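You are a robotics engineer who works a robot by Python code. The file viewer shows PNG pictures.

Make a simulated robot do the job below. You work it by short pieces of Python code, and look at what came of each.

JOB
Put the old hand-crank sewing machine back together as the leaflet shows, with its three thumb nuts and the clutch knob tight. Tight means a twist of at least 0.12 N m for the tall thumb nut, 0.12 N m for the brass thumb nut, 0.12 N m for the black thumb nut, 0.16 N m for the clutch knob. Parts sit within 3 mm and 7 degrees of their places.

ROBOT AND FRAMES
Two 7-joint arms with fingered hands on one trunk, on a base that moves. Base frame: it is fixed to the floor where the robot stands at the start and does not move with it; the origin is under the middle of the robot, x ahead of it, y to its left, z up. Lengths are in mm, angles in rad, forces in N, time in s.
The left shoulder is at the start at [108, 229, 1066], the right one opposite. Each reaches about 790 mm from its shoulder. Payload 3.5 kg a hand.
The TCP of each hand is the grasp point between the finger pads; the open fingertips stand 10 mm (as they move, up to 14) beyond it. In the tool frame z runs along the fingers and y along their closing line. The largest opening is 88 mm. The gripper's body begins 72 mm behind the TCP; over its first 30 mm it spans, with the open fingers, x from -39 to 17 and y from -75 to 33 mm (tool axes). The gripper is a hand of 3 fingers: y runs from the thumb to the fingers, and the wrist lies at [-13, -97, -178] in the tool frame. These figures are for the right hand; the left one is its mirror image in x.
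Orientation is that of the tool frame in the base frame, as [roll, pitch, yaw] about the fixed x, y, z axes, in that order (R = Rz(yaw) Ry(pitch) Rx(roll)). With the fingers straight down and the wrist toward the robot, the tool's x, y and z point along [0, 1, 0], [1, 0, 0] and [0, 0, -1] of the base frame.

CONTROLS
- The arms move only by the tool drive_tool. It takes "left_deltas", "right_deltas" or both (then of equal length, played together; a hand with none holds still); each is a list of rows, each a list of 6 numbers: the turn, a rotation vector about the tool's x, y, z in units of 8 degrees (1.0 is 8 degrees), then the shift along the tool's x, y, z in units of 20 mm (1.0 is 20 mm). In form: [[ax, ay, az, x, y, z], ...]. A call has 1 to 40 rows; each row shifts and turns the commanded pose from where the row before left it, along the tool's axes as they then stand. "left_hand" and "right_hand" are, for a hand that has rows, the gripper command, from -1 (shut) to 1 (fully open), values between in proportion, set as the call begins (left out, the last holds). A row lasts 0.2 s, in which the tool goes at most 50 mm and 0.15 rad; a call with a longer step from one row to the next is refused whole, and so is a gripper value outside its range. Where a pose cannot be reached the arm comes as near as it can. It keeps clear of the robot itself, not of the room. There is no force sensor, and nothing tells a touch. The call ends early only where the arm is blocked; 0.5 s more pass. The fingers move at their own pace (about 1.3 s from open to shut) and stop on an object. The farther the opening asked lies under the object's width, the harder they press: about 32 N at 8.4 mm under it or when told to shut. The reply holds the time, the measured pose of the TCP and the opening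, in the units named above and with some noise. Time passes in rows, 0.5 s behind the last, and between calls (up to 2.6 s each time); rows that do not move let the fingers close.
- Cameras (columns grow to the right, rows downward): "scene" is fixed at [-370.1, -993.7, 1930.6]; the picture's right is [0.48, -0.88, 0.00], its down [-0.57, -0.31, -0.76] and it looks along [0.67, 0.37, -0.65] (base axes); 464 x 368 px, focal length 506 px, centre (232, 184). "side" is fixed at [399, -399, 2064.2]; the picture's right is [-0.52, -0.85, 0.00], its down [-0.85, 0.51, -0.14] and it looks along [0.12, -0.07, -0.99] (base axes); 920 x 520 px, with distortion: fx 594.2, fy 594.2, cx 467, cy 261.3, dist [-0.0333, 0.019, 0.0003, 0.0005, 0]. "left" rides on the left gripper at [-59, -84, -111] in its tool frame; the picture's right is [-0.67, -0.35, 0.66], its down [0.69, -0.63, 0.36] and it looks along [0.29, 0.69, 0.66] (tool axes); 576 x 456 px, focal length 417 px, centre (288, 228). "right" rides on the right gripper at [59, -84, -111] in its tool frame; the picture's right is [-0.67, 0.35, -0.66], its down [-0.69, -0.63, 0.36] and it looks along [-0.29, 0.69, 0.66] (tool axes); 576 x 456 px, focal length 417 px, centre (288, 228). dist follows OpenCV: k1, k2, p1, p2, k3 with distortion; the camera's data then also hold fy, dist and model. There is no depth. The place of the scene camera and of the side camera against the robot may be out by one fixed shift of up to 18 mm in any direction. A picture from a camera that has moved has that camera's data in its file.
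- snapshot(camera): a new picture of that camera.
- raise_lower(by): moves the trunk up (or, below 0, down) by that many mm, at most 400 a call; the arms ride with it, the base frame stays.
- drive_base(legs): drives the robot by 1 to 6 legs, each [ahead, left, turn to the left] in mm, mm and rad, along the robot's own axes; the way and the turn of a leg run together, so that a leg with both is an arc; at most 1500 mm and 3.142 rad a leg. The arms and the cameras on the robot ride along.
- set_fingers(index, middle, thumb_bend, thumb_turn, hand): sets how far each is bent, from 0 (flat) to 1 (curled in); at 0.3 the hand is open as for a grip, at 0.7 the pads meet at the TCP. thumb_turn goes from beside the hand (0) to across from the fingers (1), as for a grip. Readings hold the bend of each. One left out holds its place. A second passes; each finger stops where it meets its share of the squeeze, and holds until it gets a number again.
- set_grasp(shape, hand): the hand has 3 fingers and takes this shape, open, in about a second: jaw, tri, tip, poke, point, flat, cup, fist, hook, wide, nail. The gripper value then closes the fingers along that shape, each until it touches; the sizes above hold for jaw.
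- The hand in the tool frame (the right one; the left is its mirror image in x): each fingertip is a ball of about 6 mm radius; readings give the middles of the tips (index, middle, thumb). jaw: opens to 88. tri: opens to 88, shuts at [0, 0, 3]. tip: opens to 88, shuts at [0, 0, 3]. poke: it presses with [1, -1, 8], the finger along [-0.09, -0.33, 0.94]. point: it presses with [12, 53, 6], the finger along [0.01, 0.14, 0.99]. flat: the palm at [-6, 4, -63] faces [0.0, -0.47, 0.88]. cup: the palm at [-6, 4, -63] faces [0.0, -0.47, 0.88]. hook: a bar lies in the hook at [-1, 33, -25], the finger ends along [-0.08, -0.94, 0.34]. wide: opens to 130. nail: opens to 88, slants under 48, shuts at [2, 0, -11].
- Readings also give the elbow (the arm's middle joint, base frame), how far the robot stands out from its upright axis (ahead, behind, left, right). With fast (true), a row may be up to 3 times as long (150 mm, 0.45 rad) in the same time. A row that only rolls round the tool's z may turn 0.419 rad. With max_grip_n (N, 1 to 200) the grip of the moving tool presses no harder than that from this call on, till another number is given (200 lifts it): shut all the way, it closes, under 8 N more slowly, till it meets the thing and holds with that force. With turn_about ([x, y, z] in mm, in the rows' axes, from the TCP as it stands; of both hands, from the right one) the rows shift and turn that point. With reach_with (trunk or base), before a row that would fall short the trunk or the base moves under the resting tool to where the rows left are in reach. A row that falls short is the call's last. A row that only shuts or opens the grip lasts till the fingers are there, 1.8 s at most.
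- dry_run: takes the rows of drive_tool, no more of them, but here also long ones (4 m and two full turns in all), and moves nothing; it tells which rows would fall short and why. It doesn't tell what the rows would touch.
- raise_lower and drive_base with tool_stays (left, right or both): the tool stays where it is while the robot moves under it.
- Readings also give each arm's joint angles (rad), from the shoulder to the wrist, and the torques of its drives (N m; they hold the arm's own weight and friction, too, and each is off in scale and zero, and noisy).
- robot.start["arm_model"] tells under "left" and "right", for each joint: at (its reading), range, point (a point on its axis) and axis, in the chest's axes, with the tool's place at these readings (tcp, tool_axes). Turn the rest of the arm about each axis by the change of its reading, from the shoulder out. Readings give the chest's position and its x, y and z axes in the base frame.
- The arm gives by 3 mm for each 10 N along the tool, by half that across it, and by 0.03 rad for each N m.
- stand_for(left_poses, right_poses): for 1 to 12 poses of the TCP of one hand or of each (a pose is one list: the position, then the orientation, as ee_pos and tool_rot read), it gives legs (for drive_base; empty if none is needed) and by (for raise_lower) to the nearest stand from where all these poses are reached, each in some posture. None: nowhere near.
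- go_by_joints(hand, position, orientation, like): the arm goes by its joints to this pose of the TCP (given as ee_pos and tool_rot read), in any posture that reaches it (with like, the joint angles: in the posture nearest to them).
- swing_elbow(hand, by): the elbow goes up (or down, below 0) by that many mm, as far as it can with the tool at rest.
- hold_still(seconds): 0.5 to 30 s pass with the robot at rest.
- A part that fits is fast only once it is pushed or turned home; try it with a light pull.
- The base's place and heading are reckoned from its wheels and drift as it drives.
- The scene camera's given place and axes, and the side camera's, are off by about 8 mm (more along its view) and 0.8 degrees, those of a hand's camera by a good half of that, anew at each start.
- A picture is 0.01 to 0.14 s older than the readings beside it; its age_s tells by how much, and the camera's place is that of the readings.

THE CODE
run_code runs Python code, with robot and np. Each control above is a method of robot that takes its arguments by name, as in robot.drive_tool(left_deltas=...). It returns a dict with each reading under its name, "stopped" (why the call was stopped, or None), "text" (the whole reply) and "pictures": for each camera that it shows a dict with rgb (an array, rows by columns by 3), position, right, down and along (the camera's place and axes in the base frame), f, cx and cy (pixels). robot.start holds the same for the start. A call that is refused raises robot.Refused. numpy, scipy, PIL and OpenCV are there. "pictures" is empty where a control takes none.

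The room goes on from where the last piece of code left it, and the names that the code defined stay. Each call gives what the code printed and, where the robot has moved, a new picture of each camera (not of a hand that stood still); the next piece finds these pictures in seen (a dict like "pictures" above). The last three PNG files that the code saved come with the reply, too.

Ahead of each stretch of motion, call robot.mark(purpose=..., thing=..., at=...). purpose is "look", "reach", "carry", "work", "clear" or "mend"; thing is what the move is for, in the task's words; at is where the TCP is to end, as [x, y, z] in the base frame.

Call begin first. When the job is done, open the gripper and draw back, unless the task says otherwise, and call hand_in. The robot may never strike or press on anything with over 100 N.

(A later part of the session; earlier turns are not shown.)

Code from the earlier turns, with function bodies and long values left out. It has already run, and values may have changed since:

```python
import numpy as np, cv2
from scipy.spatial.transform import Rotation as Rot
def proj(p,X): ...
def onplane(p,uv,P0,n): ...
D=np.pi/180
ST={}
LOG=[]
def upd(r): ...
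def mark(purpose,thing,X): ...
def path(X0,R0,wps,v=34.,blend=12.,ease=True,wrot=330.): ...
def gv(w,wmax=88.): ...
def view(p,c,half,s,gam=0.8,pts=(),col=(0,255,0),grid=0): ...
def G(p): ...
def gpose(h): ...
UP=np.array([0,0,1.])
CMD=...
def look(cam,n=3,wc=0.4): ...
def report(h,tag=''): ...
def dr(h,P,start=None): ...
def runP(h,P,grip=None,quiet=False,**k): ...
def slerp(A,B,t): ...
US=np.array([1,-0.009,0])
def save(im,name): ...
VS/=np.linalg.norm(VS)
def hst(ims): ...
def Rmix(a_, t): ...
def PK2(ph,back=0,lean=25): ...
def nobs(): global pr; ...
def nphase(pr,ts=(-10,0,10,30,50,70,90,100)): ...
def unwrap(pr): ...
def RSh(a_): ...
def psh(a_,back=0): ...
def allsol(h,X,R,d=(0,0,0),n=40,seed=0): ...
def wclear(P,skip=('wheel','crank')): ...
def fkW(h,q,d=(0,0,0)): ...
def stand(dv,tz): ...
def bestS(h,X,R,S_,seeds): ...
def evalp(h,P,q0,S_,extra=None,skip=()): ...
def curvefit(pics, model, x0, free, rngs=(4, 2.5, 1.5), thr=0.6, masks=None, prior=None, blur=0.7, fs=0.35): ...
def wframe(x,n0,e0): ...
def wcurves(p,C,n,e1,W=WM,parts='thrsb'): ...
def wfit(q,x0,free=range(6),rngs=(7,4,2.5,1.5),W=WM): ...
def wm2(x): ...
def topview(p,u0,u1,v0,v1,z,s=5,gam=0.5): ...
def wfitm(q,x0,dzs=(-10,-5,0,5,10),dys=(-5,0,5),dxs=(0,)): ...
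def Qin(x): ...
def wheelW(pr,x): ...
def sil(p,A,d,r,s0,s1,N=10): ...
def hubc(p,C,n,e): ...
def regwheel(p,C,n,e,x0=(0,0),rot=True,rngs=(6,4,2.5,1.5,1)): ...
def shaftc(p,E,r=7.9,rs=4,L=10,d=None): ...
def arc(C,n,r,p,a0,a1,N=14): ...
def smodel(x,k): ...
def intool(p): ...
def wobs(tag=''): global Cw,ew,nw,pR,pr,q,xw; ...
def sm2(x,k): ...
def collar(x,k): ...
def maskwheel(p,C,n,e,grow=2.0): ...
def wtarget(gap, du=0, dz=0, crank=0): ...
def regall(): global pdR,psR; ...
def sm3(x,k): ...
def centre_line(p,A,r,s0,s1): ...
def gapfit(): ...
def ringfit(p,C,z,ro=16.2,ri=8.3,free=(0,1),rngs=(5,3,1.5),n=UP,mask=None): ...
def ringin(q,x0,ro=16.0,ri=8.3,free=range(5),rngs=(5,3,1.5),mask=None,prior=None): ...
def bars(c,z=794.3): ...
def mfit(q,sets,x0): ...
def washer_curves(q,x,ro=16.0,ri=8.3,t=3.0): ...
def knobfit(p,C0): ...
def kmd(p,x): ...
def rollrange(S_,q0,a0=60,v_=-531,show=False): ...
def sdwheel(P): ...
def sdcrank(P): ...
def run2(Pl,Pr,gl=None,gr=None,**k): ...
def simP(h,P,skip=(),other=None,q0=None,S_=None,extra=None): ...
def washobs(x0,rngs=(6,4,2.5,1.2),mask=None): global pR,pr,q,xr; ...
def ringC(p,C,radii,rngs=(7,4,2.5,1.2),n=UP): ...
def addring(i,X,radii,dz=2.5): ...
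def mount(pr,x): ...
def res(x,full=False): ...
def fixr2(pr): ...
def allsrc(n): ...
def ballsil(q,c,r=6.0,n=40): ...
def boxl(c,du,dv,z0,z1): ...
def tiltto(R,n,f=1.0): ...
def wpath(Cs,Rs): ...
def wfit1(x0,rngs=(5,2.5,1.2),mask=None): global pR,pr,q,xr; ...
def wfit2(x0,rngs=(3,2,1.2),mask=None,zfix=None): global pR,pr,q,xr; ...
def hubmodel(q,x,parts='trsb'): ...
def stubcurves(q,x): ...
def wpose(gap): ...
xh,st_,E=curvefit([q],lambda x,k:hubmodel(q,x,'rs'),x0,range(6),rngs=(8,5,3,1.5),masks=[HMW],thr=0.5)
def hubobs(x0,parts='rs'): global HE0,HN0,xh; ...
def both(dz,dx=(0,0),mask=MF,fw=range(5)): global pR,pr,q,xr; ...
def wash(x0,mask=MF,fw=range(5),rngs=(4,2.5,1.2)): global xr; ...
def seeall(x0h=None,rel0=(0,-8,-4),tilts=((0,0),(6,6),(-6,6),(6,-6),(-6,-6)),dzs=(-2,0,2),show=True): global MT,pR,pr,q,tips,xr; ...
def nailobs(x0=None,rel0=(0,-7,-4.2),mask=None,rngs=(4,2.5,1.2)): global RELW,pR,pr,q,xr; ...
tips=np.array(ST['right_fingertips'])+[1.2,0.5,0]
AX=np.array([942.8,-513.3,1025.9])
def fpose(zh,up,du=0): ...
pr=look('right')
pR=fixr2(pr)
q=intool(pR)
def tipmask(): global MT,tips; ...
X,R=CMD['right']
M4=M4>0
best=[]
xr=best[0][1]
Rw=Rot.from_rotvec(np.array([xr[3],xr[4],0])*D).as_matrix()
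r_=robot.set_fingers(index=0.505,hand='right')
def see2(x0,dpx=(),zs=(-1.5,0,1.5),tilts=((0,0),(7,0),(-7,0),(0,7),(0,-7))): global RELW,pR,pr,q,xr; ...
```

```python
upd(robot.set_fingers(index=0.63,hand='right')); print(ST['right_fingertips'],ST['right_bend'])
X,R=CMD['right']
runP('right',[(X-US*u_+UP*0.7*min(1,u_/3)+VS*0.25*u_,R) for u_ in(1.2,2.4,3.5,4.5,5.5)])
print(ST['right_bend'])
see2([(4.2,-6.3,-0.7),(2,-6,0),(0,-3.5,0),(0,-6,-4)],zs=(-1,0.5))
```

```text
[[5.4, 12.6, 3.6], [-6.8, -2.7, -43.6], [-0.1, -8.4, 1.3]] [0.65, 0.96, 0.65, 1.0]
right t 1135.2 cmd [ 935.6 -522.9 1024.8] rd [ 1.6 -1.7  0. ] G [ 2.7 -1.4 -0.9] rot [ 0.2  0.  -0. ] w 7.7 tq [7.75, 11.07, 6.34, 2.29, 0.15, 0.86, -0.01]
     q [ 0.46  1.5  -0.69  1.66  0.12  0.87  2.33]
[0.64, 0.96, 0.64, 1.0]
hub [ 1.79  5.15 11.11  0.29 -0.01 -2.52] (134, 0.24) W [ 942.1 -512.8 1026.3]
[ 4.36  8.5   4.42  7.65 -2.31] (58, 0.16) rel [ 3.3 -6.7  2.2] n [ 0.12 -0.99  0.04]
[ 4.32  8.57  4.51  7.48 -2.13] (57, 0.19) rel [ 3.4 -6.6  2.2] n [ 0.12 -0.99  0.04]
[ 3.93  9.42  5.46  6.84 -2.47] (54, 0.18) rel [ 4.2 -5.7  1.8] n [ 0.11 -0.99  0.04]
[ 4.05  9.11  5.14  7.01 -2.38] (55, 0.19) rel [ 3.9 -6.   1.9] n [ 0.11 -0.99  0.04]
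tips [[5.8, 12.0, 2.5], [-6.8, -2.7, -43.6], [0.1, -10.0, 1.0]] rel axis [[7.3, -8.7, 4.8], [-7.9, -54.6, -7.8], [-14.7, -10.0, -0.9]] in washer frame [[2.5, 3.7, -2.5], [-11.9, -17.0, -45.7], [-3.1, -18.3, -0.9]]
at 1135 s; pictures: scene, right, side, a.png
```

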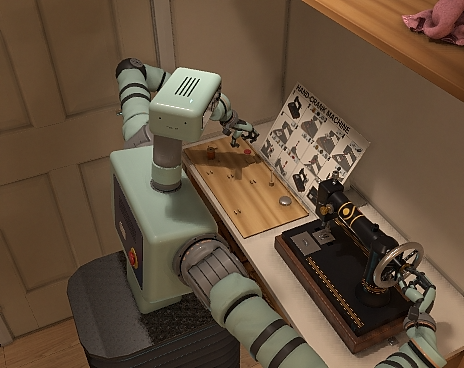

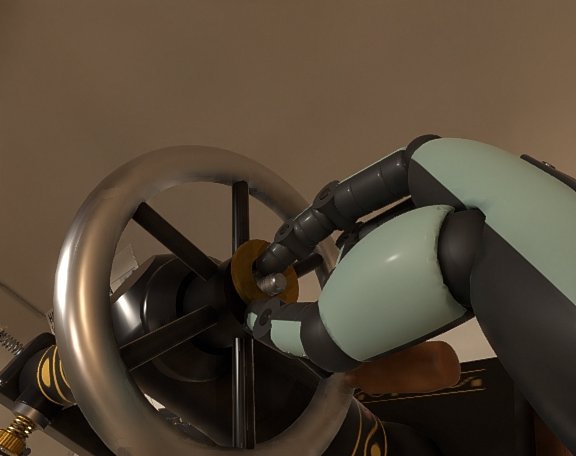

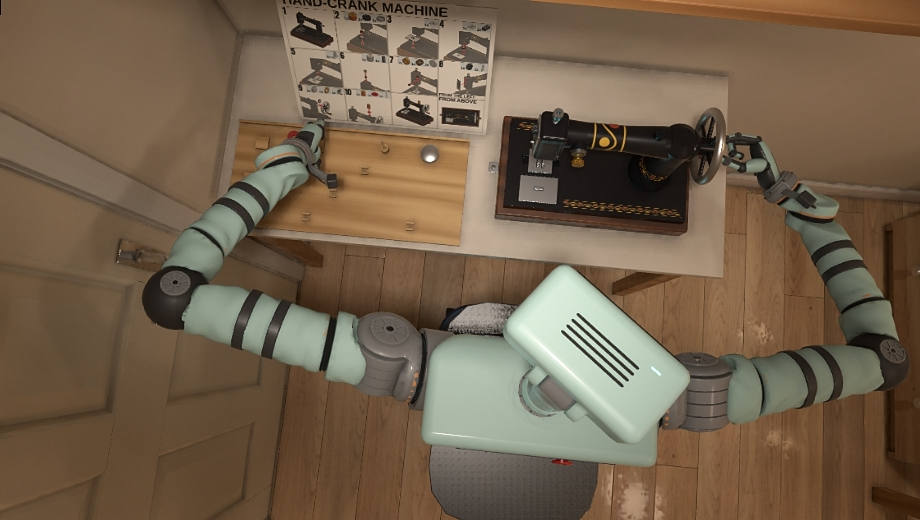

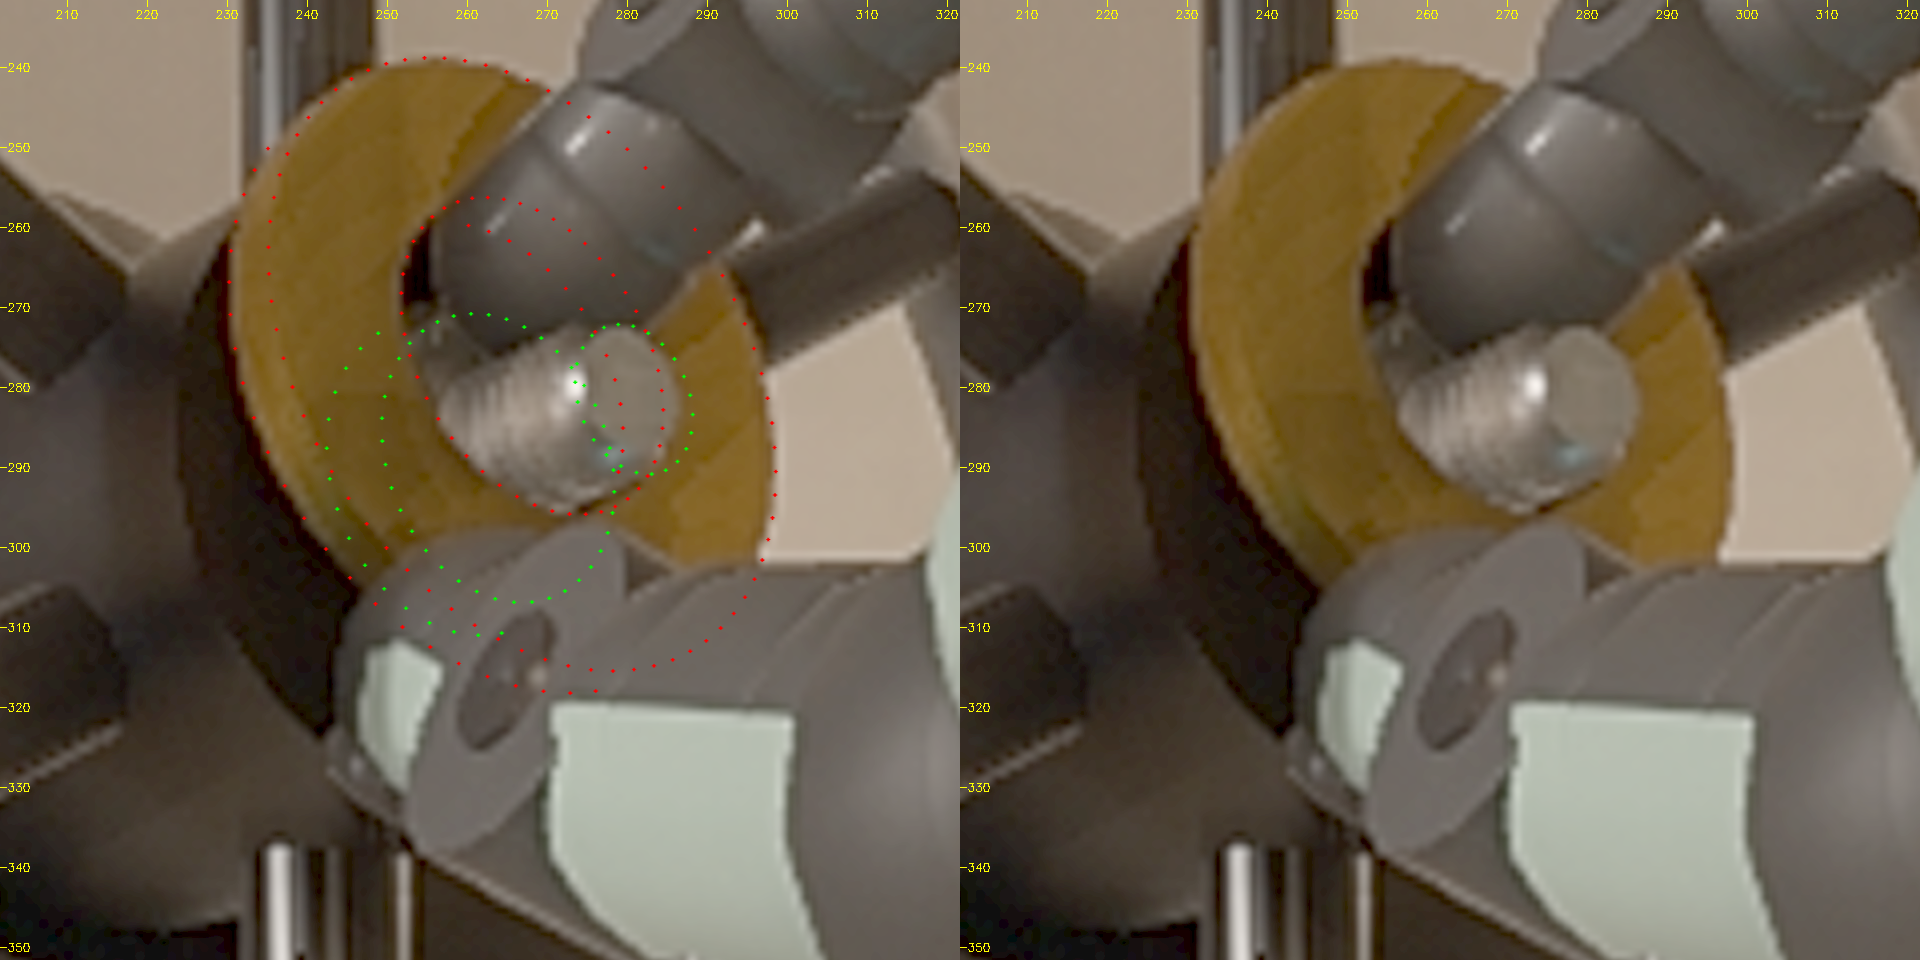

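```python
X,R=CMD['right']
mark('mend','brass washer',X-VS*12+US*5)
runP('right',[(X-VS*1.5+US*1.0,R),(X-VS*3.5+US*2.0,R),(X-VS*5.5+US*3.0,R),(X-VS*7+US*4.0,R)],grip=gv(33),max_grip_n=10)
print(ST['right_bend'])
see2([(4,-7,0),(0,-7,-4),(3,-9,2)],zs=(-1.5,0.5))
```

```text
right t 1136.5 cmd [ 939.5 -529.9 1024.8] rd [ 0.8  0.3 -0.8] G [2.  1.1 0.2] rot [ 0.2 -0.1  0.1] w 32.3 tq [6.7, 12.23, 6.05, 0.71, 0.38, 0.37, -0.04]
     q [ 0.48  1.5  -0.7   1.63  0.1   0.9   2.34]
[0.54, 0.93, 0.56, 1.0]
hub [ 0.96  2.21 15.91  0.3  -0.03 -2.48] (129, 0.21) W [ 942.7 -513.6 1025.6]
[-3.72  3.32  9.44  9.84  1.25] (91, 0.19) rel [ 1.1 -6.5 -5. ] n [ 0.16 -0.99 -0.02]
[-3.75  3.4   9.53  9.93  1.24] (93, 0.24) rel [ 1.1 -6.4 -5.1] n [ 0.17 -0.99 -0.02]
[-3.65  3.15  9.27  9.73  1.31] (92, 0.27) rel [ 0.9 -6.6 -5. ] n [ 0.16 -0.99 -0.03]
[-2.21  0.48  7.31  4.86 -2.67] (65, 0.22) rel [-1.8 -8.6 -3.5] n [ 0.08 -1.    0.04]
tips [[0.8, 23.2, 4.5], [-7.4, -3.2, -39.3], [0.0, -22.1, 1.4]] rel axis [[21.4, -11.6, 0.7], [-5.3, -55.2, -7.6], [-23.9, -14.3, -0.2]] in washer frame [[5.9, 19.2, -8.2], [-1.4, -14.3, -47.0], [5.0, -25.9, -3.6]]
at 1137 s; pictures: scene, right, side, a.png
```

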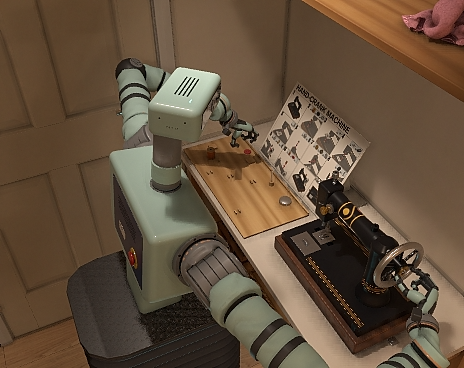

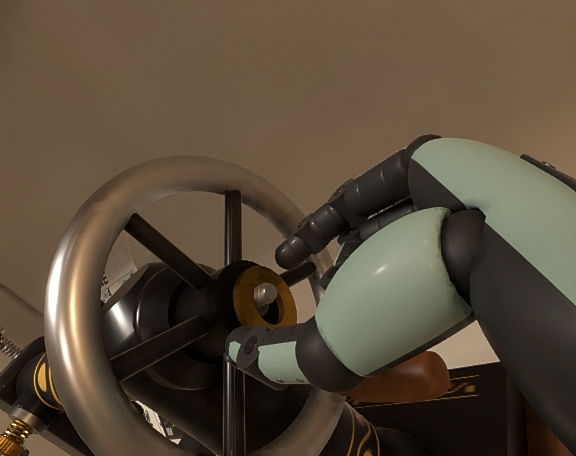

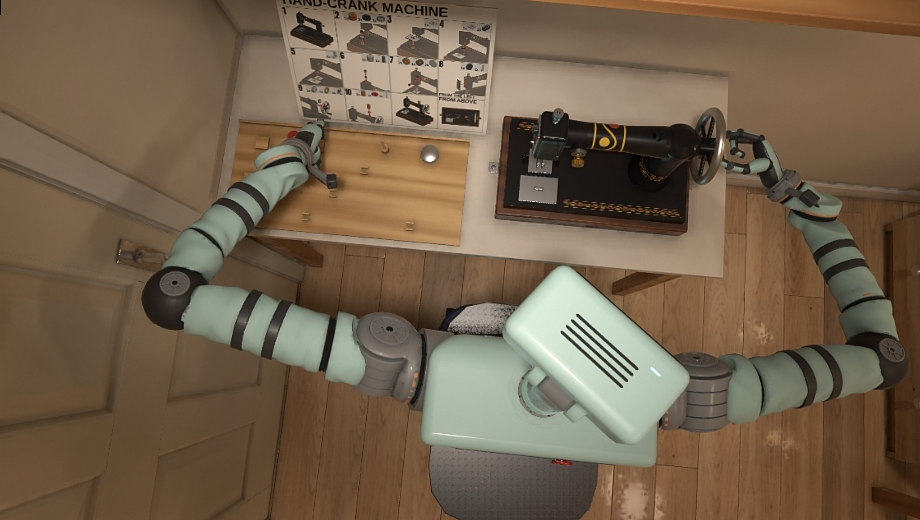

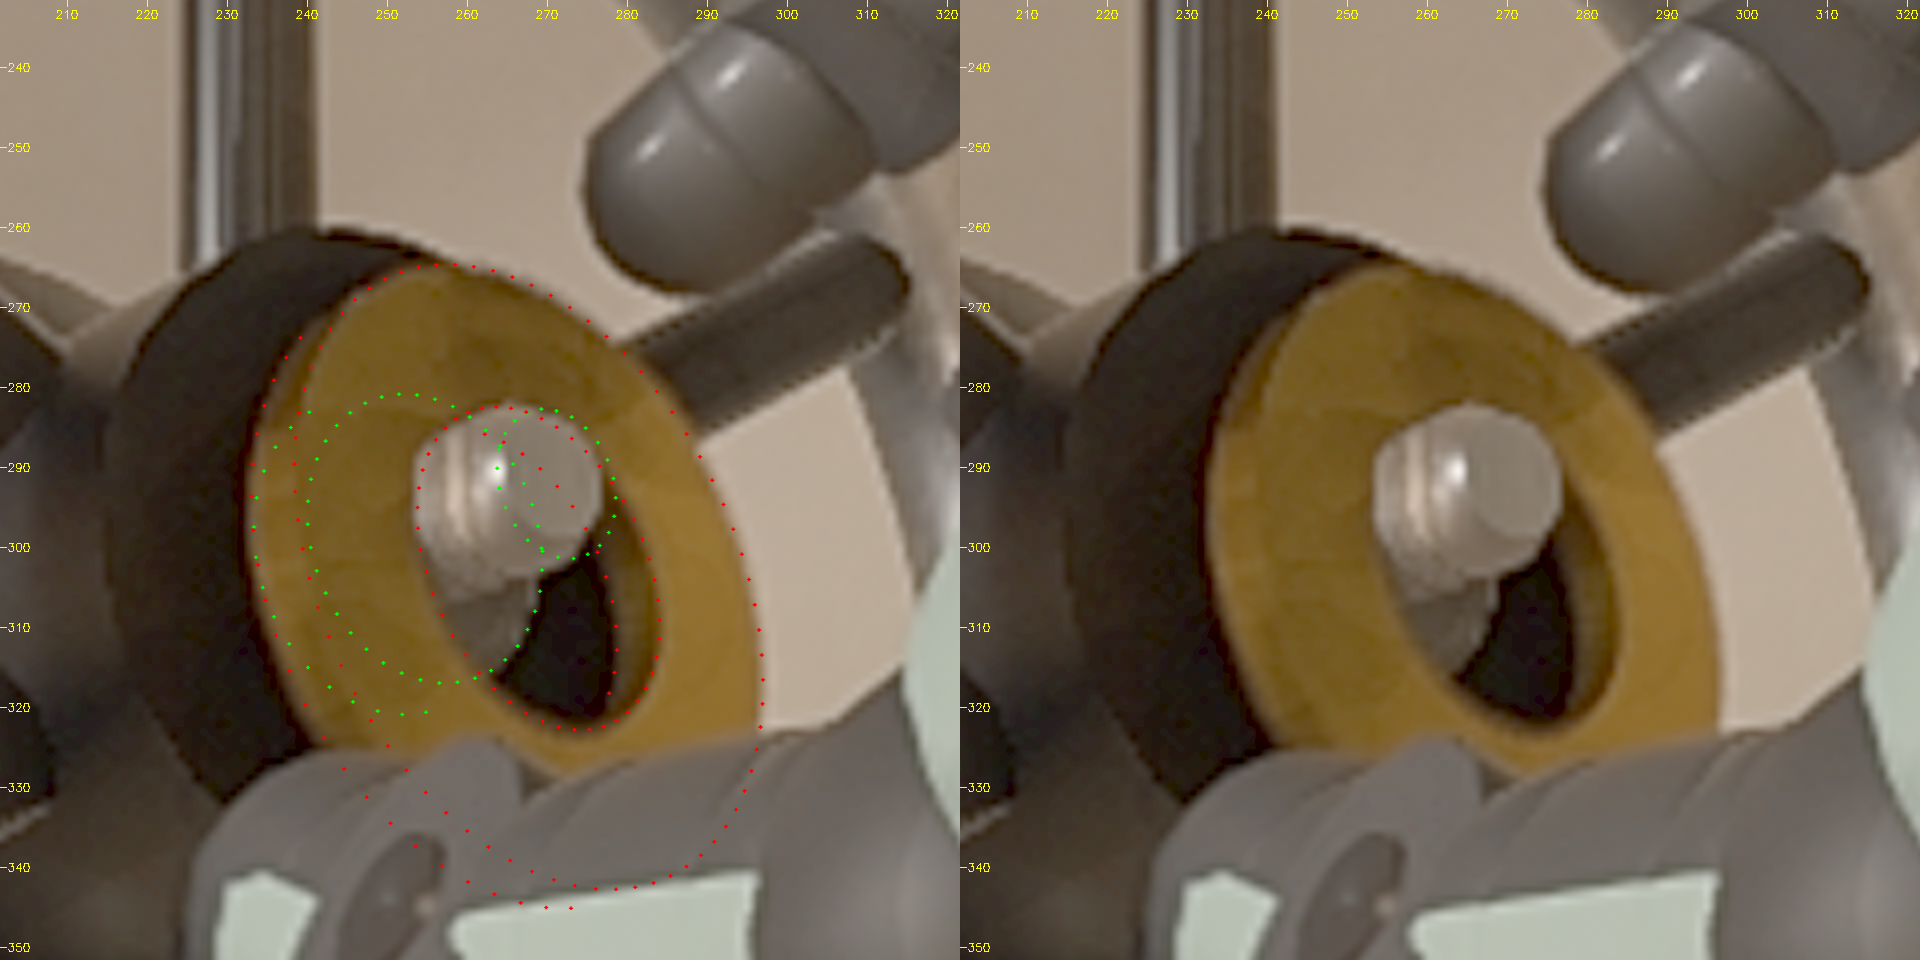

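```python
X,R=CMD['right']; Rn=RSh(5); TH=np.array([1.2,-21.8,2.2]); GO=np.array([1.6,0.3,-0.3]); AX=np.array([942.7,-513.4,1026.0])
def thpose(gap,down_,du=0): return AX-GO-UP*down_+US*du-VS*gap-Rn@TH,Rn
Xa=thpose(18.5,21.8)[0]
P=path(X,R,[(X-VS*5,slerp(R,Rn,0.03)),(Xa,Rn)],v=40,blend=6)
Q,m,e,b=simP('right',P+[thpose(7,21.6),thpose(7,14)],skip=('shaft','board'))
t_=dr('right',P)['text']; print(t_[:40])
if t_.startswith('every') and m>0.2:
    mark('work','brass washer',thpose(7,14)[0])
    runP('right',P)
    see2([(0,-7,-4.2)],zs=(-1,0,1),tilts=((0,0),(0,-10),(0,10),(5,-10)))
    print('G',(gpose('right')[0]-CMD['right'][0]).round(1))
```

```text
right rows 17 err 0.2 dq 0.14 m 0.68 q [ 0.69  0.89 -0.43  0.92 -0.62  2.09  0.84] 
    clear [(6.6, 'wheel', 0, 15), (8.0, 'crank', 6, 15), (13.9, 'pillar', 1, 15), (32.6, 'arm', 1, 16)] 
every row is in reach
right fingertips a
right t 1141.0 cmd [ 944.  -534.4 1026.1] rd [ 0.5 -0.7  0.1] G [ 1.7 -0.7 -0.2] rot [ 0.2  0.  -0.1] w 33.2 tq [10.87, 9.45, 3.91, 2.34, 0.42, 0.43, 0.04]
     q [ 0.7   0.88 -0.42  0.87 -0.67  2.16  0.8 ]
hub [ 2.82 -1.62 21.68  0.32  0.03 -2.47] (144, 0.16) W [ 941.9 -513.1 1024.8]
[ 2.54 -6.43 13.75 -0.19  8.88] (94, 0.16) rel [-0.2 -7.9 -5.2] n [ 0.14 -0.99 -0.02]
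[ 2.56 -6.51 13.67 -0.11  8.84] (93, 0.17) rel [-0.3 -8.  -5.3] n [ 0.14 -0.99 -0.02]
[ 2.53 -6.4  13.81 -0.25  8.86] (92, 0.17) rel [-0.2 -7.9 -5.2] n [ 0.14 -0.99 -0.02]
[ 2.49 -6.35 13.89 -0.26  8.85] (95, 0.19) rel [-0.2 -7.8 -5.1] n [ 0.14 -0.99 -0.02]
tips [[-0.1, 23.2, 4.9], [-7.4, -3.2, -39.3], [0.1, -24.3, 1.5]] rel axis [[3.8, -16.9, 24.7], [8.3, -61.1, -2.4], [-0.6, -20.1, -22.6]] in washer frame [[-0.1, 30.2, -8.9], [-0.5, 3.9, -53.7], [0.7, -17.3, -12.4]]
G [ 1.7 -0.7 -0.2]
at 1141 s; pictures: scene, right, side, a.png
```

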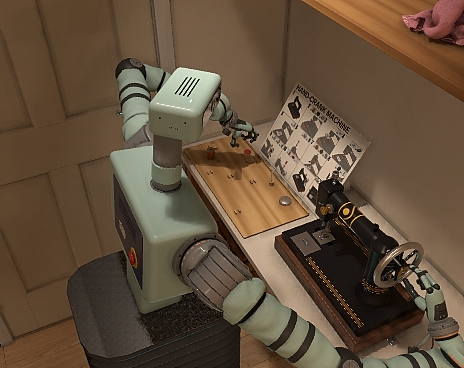

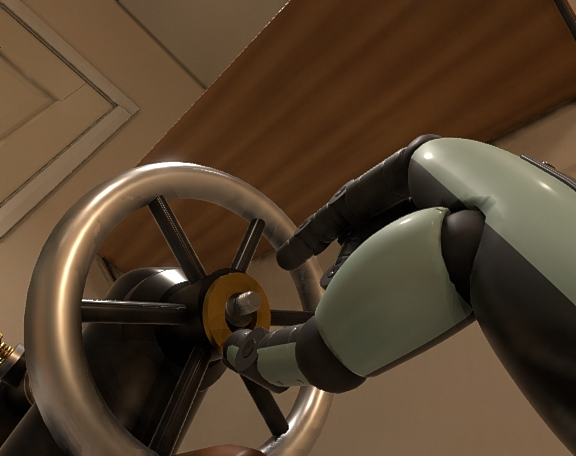

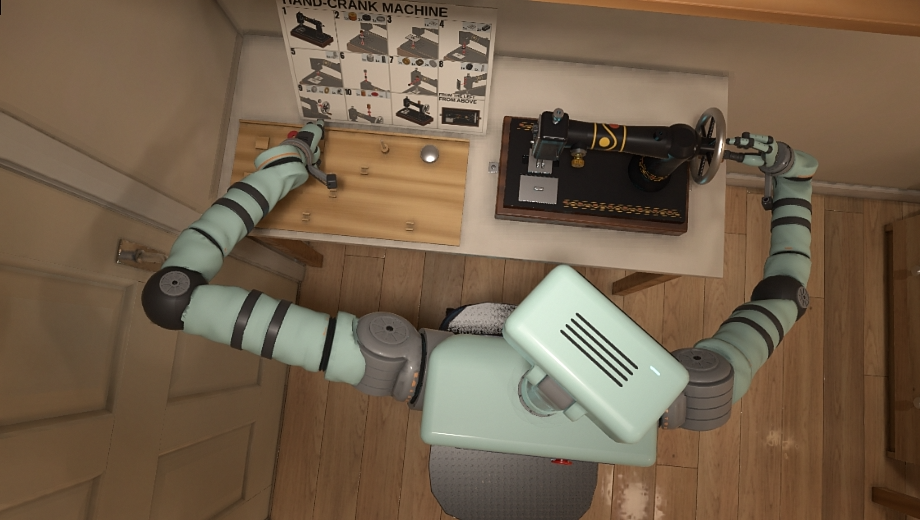

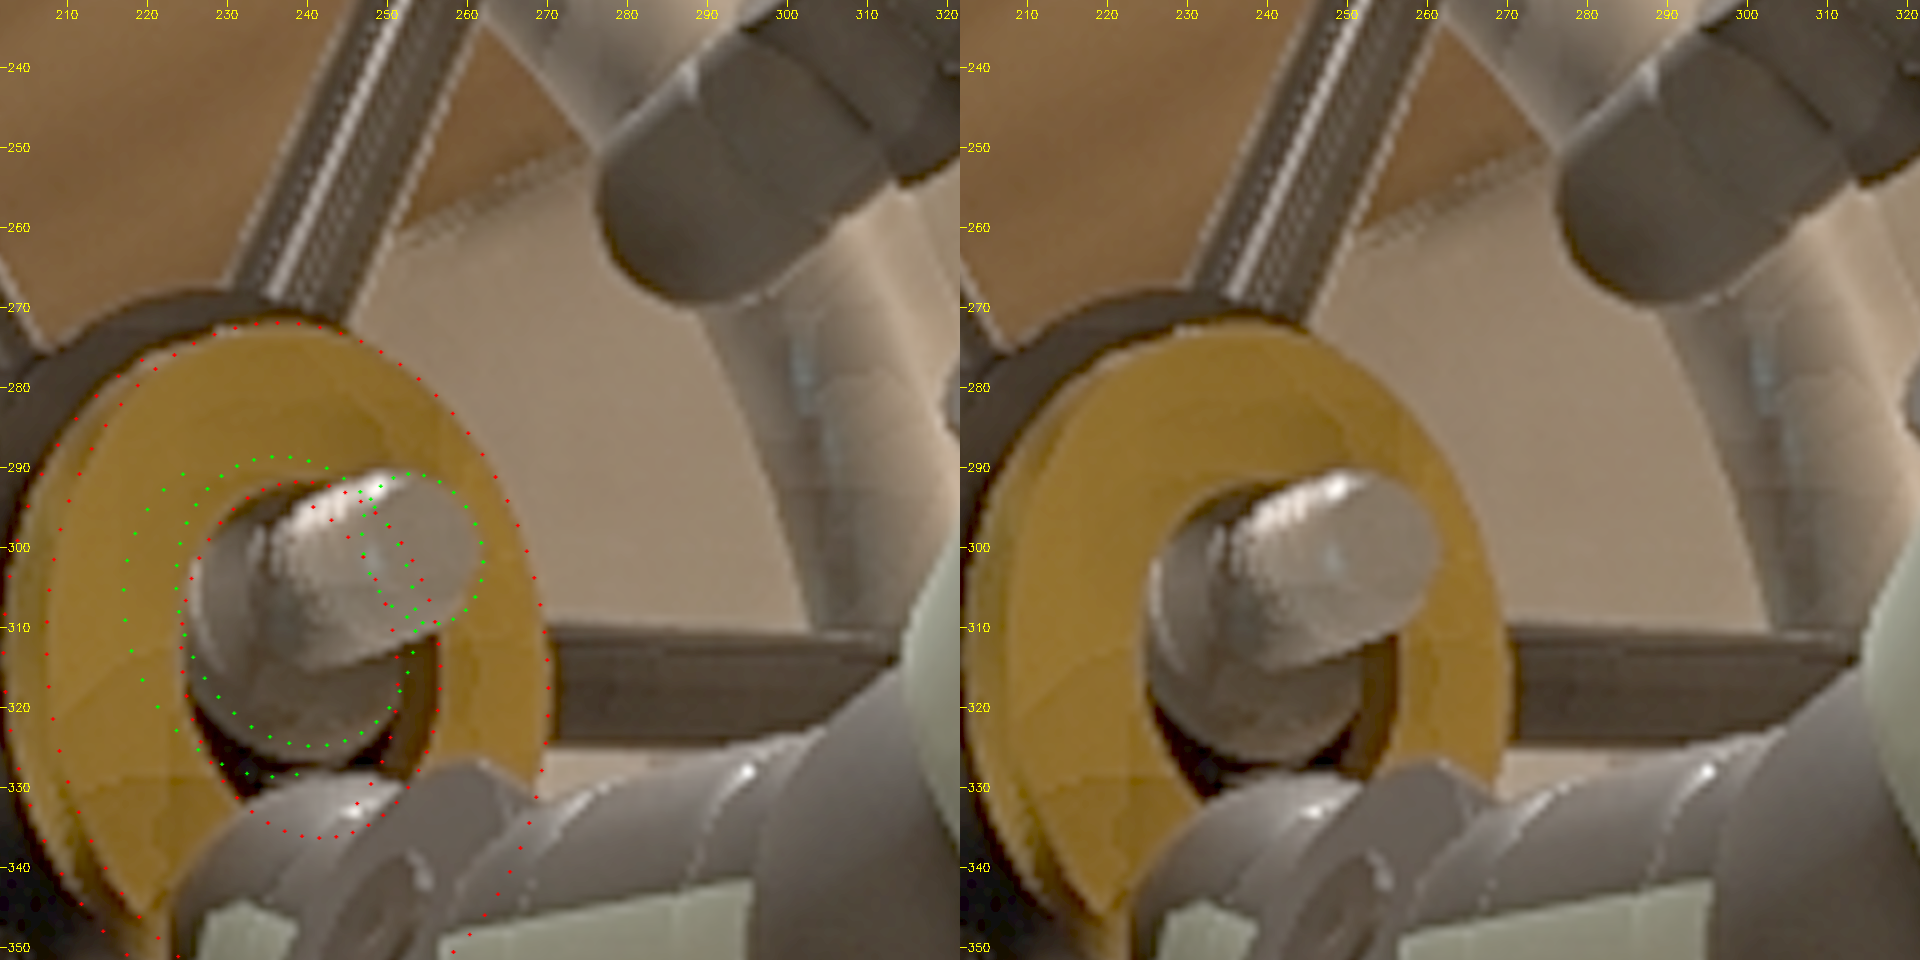

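```python
X,R=CMD['right']
runP('right',[(X+VS*a_+US*0.4*min(1,a_/6)-UP*0.3*min(1,a_/6),R) for a_ in(3,6,8.5,10.5,12,13.2)])
see2([(0,-5.3,-4.8)],zs=(-1,0,1),tilts=((0,0),(-8,0),(-8,5),(-12,5),(-8,-5)))
```

```text
right t 1142.8 cmd [ 944.5 -521.2 1025.8] rd [ 0.6 -0.5 -0.7] G [ 2.1 -1.5 -1.5] rot [ 0.2  0.1 -0.1] w 33.3 tq [11.42, 9.65, 3.73, 3.04, 0.44, 0.4, 0.07]
     q [ 0.68  0.87 -0.42  0.92 -0.64  2.09  0.83]
hub [ 3.53 -1.11  8.89  0.31 -0.02 -2.57] (135, 0.14) W [ 941.8 -512.9 1024.4]
[  2.72  -5.29   2.76 -11.29   5.71] (102, 0.14) rel [ 0.4 -6.1 -4.6] n [ 0.07 -0.98 -0.21]
[  2.79  -5.43   2.59 -11.17   5.89] (101, 0.14) rel [ 0.3 -6.3 -4.7] n [ 0.07 -0.98 -0.2 ]
[  2.79  -5.43   2.59 -11.28   5.87] (106, 0.16) rel [ 0.3 -6.3 -4.7] n [ 0.07 -0.98 -0.21]
[  2.69  -5.26   2.81 -11.32   5.66] (101, 0.15) rel [ 0.4 -6.1 -4.6] n [ 0.07 -0.98 -0.21]
tips [[-0.1, 23.2, 4.9], [-7.4, -3.2, -39.3], [0.1, -24.3, 1.5]] rel axis [[4.6, -4.1, 24.1], [9.1, -48.3, -2.9], [0.1, -7.3, -23.2]] in washer frame [[-2.1, 28.0, 7.6], [-4.7, 10.9, -41.4], [-1.1, -17.9, -5.0]]
at 1143 s; pictures: scene, right, side, a.png
```

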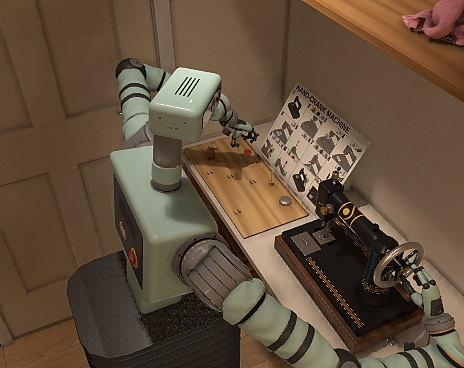

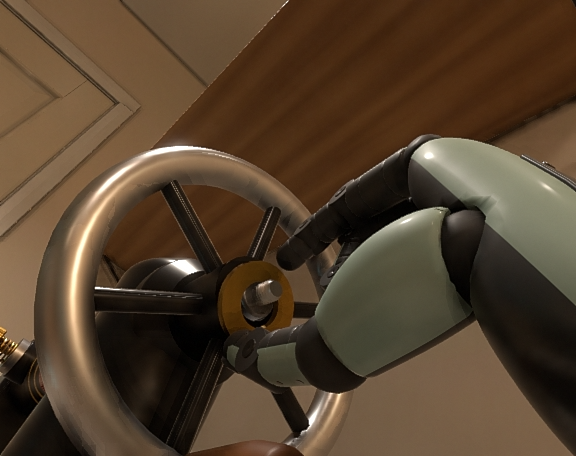

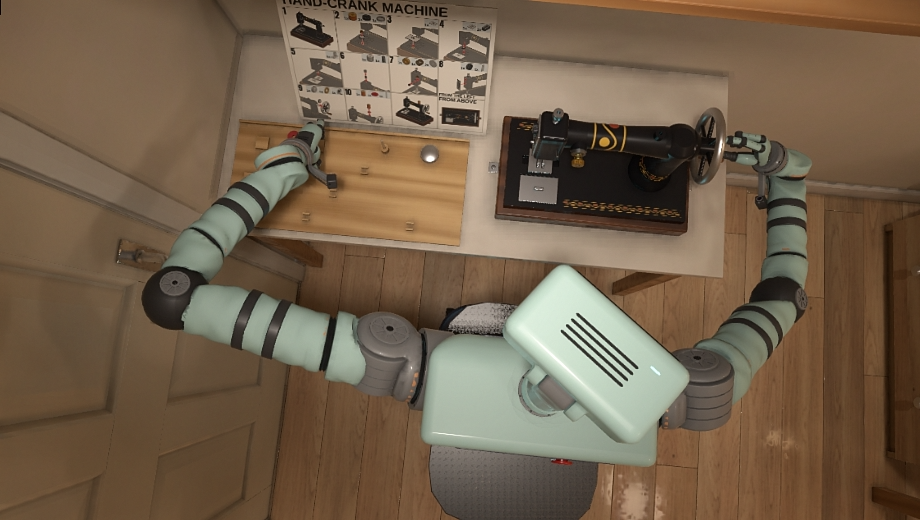

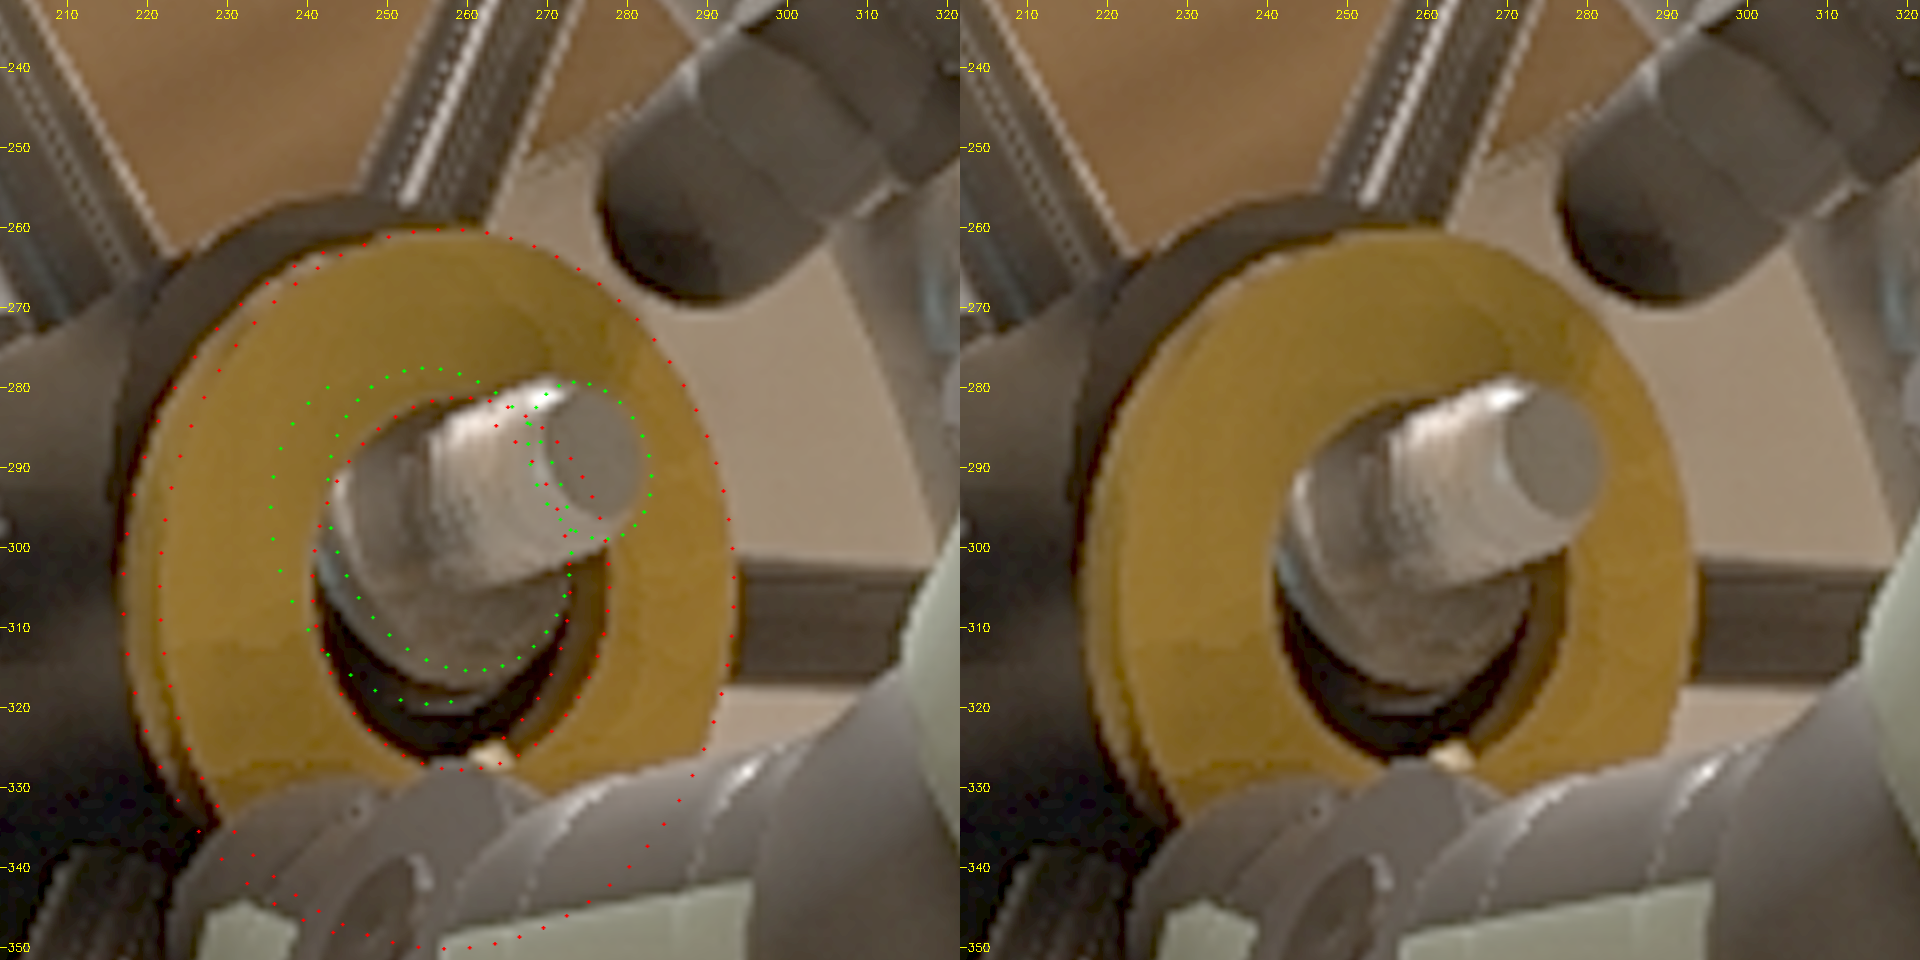

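```python
X,R=CMD['right']
runP('right',[(X+UP*u_+VS*min(0.7,0.4*u_),R) for u_ in(1.2,2.6,4.0,5.3,6.5)])
see2([(0,-5.3,-2),(0,-3.5,-0.4),(0,-5.5,-4)],zs=(-0.7,0.7),tilts=((0,0),(-8,0),(-11,5),(-8,-5)))
```

```text
right t 1144.3 cmd [ 944.5 -520.5 1032.3] rd [ 1.5 -1.4  0.1] G [ 1.5 -1.3  0.4] rot [ 0.2  0.1 -0.1] w 33.3 tq [11.68, 10.31, 4.58, 3.47, 0.8, 0.69, 0.07]
     q [ 0.68  0.89 -0.41  0.95 -0.62  2.06  0.85]
hub [ 3.23 -7.51  8.26  0.28  0.05 -2.59] (124, 0.15) W [ 941.6 -513.  1025.3]
[ 3.48 -6.61  4.93  0.54  0.56] (90, 0.15) rel [-0.2 -3.3  0.6] n [ 0.   -1.    0.01]
[ 3.31 -6.29  5.39  0.17  0.62] (94, 0.17) rel [-0.  -2.9  0.9] n [ 0. -1. -0.]
[ 3.42 -6.51  5.04  0.57  0.36] (94, 0.17) rel [-0.1 -3.2  0.7] n [-0.   -1.    0.01]
[ 3.5  -6.67  4.86  0.6   0.63] (96, 0.18) rel [-0.2 -3.4  0.5] n [ 0.   -1.    0.01]
tips [[-0.1, 23.2, 4.9], [-7.4, -3.2, -39.3], [0.3, -24.7, 3.4]] rel axis [[4.8, -3.5, 30.5], [9.3, -47.7, 3.5], [0.2, -4.8, -17.1]] in washer frame [[-2.4, 30.3, -0.3], [-9.2, 3.5, -44.4], [-2.0, -17.6, -1.4]]
at 1144 s; pictures: scene, right, side, a.png
```

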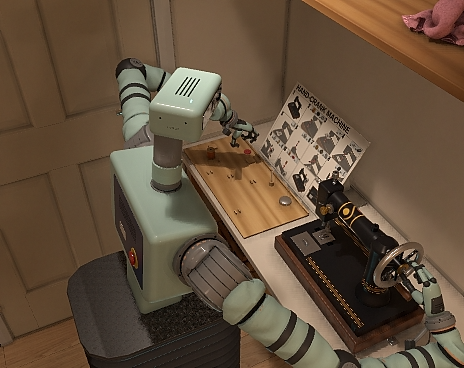

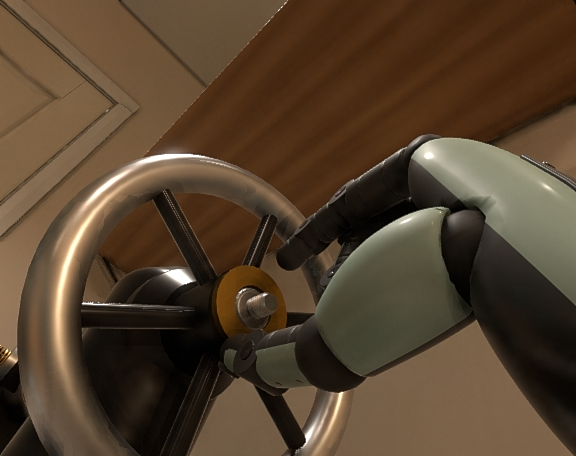

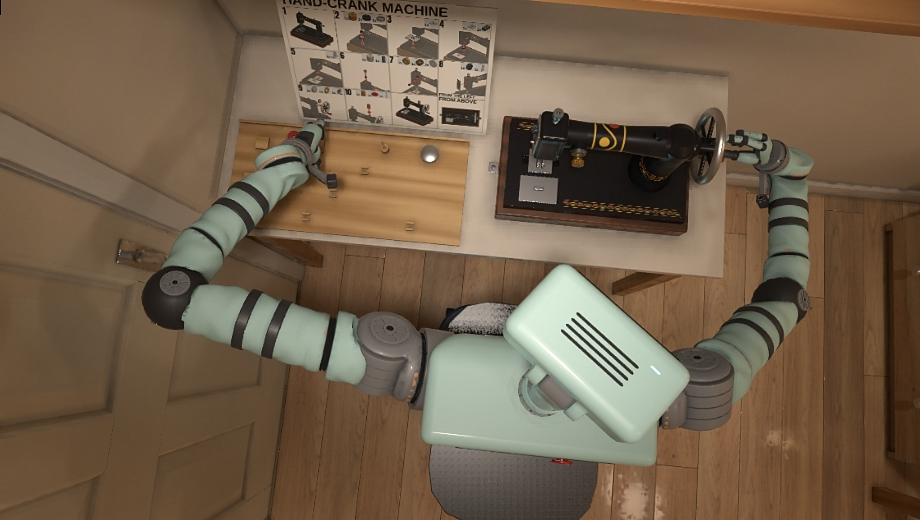

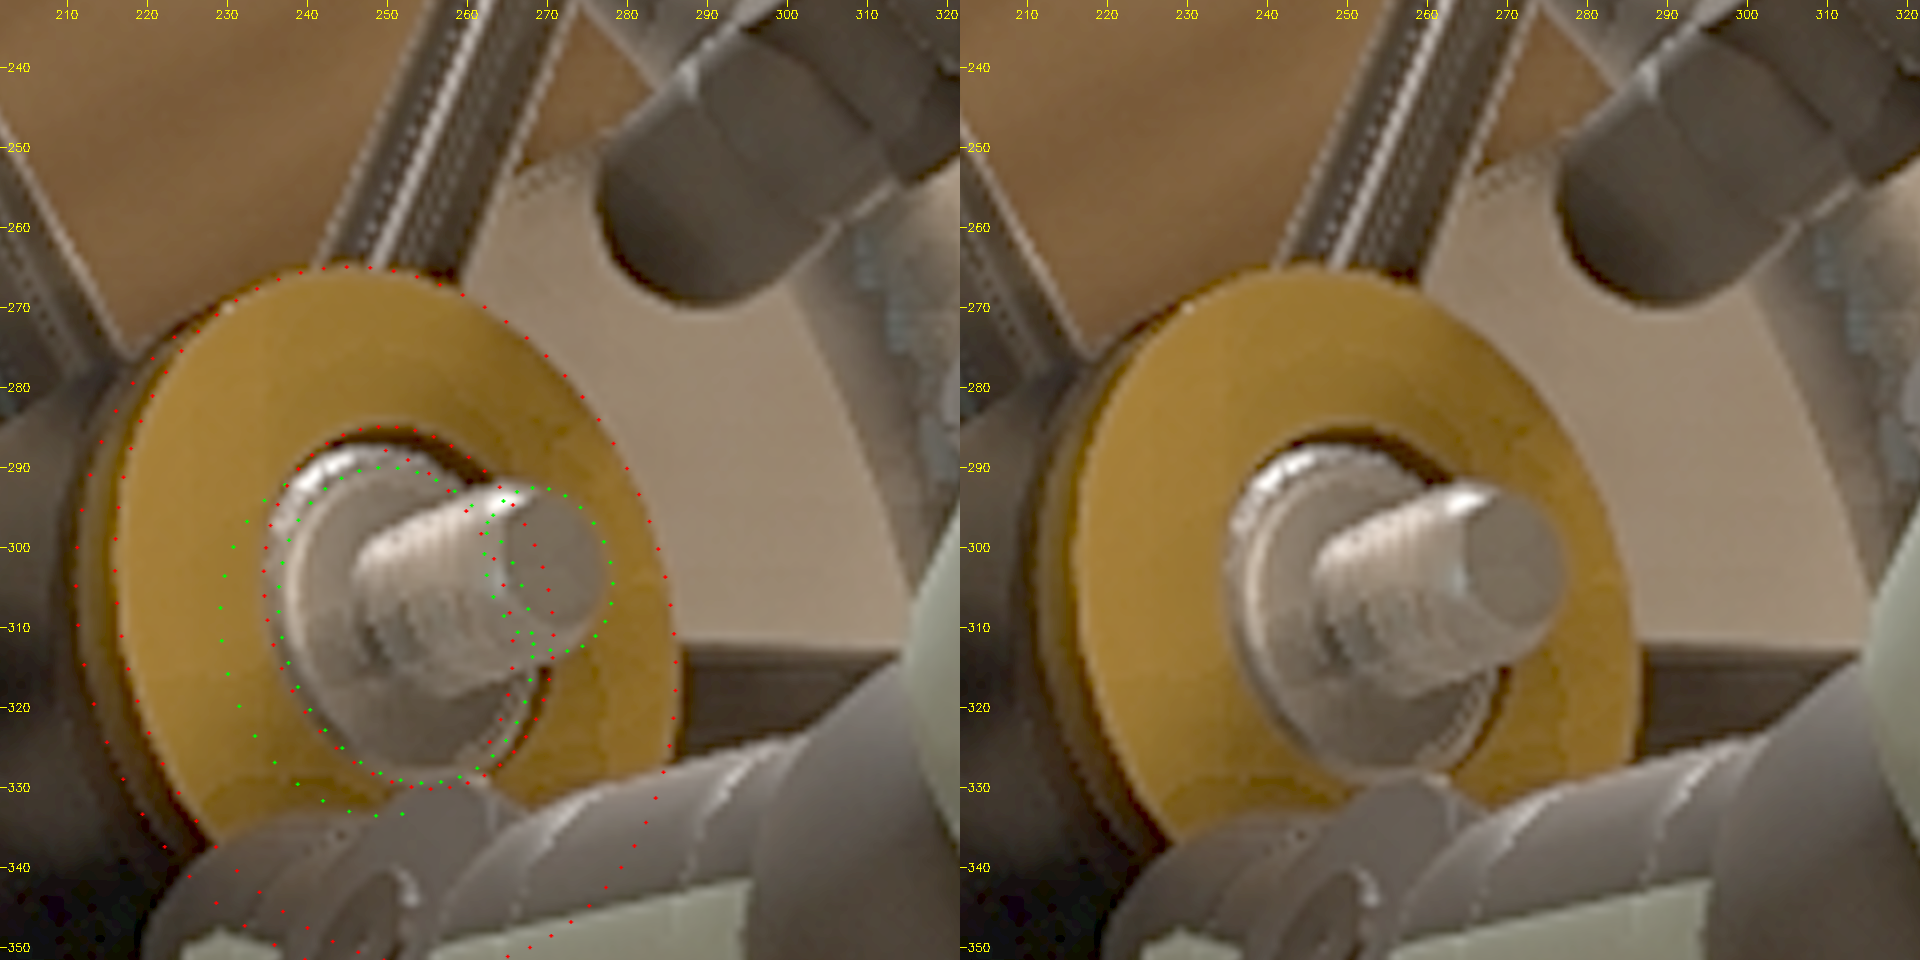

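```python
X,R=CMD['right']
mark('clear','brass washer',X-VS*22-UP*3)
runP('right',[(X-UP*1.5-VS*0.8,R),(X-UP*3-VS*3,R),(X-UP*3.5-VS*8,R),(X-UP*3-VS*16,R),(X-UP*2-VS*22,R)])
see2([(0,-3.3,-0.4)],zs=(-0.7,0.7),tilts=((0,0),(-5,0),(0,5)))
save(view(q,(215,318),(70,70),8,gam=0.5,pts=[np.concatenate(stubcurves(q,xh)),np.concatenate(washer_curves(q,xr))]),'a.png')
```

```text
right t 1145.6 cmd [ 944.3 -542.5 1030.3] rd [ 2.  -0.4  0.3] G [2.7 0.  0.6] rot [ 0.2  0.2 -0.1] w 32.5 tq [10.98, 10.03, 3.61, 2.76, 0.46, 0.32, 0.07]
     q [ 0.71  0.89 -0.42  0.84 -0.68  2.19  0.8 ]
hub [ 3.35 -6.15 29.8   0.34 -0.05 -2.45] (144, 0.15) W [ 942.2 -512.8 1024.8]
[ 3.84 -6.97 24.98  1.36  0.7 ] (96, 0.14) rel [-0.6 -4.8 -1.1] n [ 0.   -1.    0.02]
[ 3.82 -6.93 25.04  1.3   0.67] (96, 0.14) rel [-0.6 -4.8 -1.1] n [ 0.   -1.    0.02]
[ 3.86 -7.   24.91  1.32  0.79] (95, 0.15) rel [-0.6 -4.9 -1.2] n [ 0.01 -1.    0.02]
[ 3.84 -6.97 24.98  1.41  0.64] (96, 0.16) rel [-0.6 -4.8 -1.1] n [ 0.   -1.    0.02]
tips [[-0.1, 23.2, 4.9], [-7.4, -3.2, -39.3], [-0.6, -23.3, 1.7]] rel axis [[4.7, -25.0, 29.1], [9.1, -69.2, 2.1], [1.0, -28.1, -17.2]] in washer frame [[-2.5, 30.2, -20.8], [-9.3, 2.7, -64.5], [-3.0, -16.4, -22.9]]
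at 1146 s; pictures: scene, right, side, a.png
```

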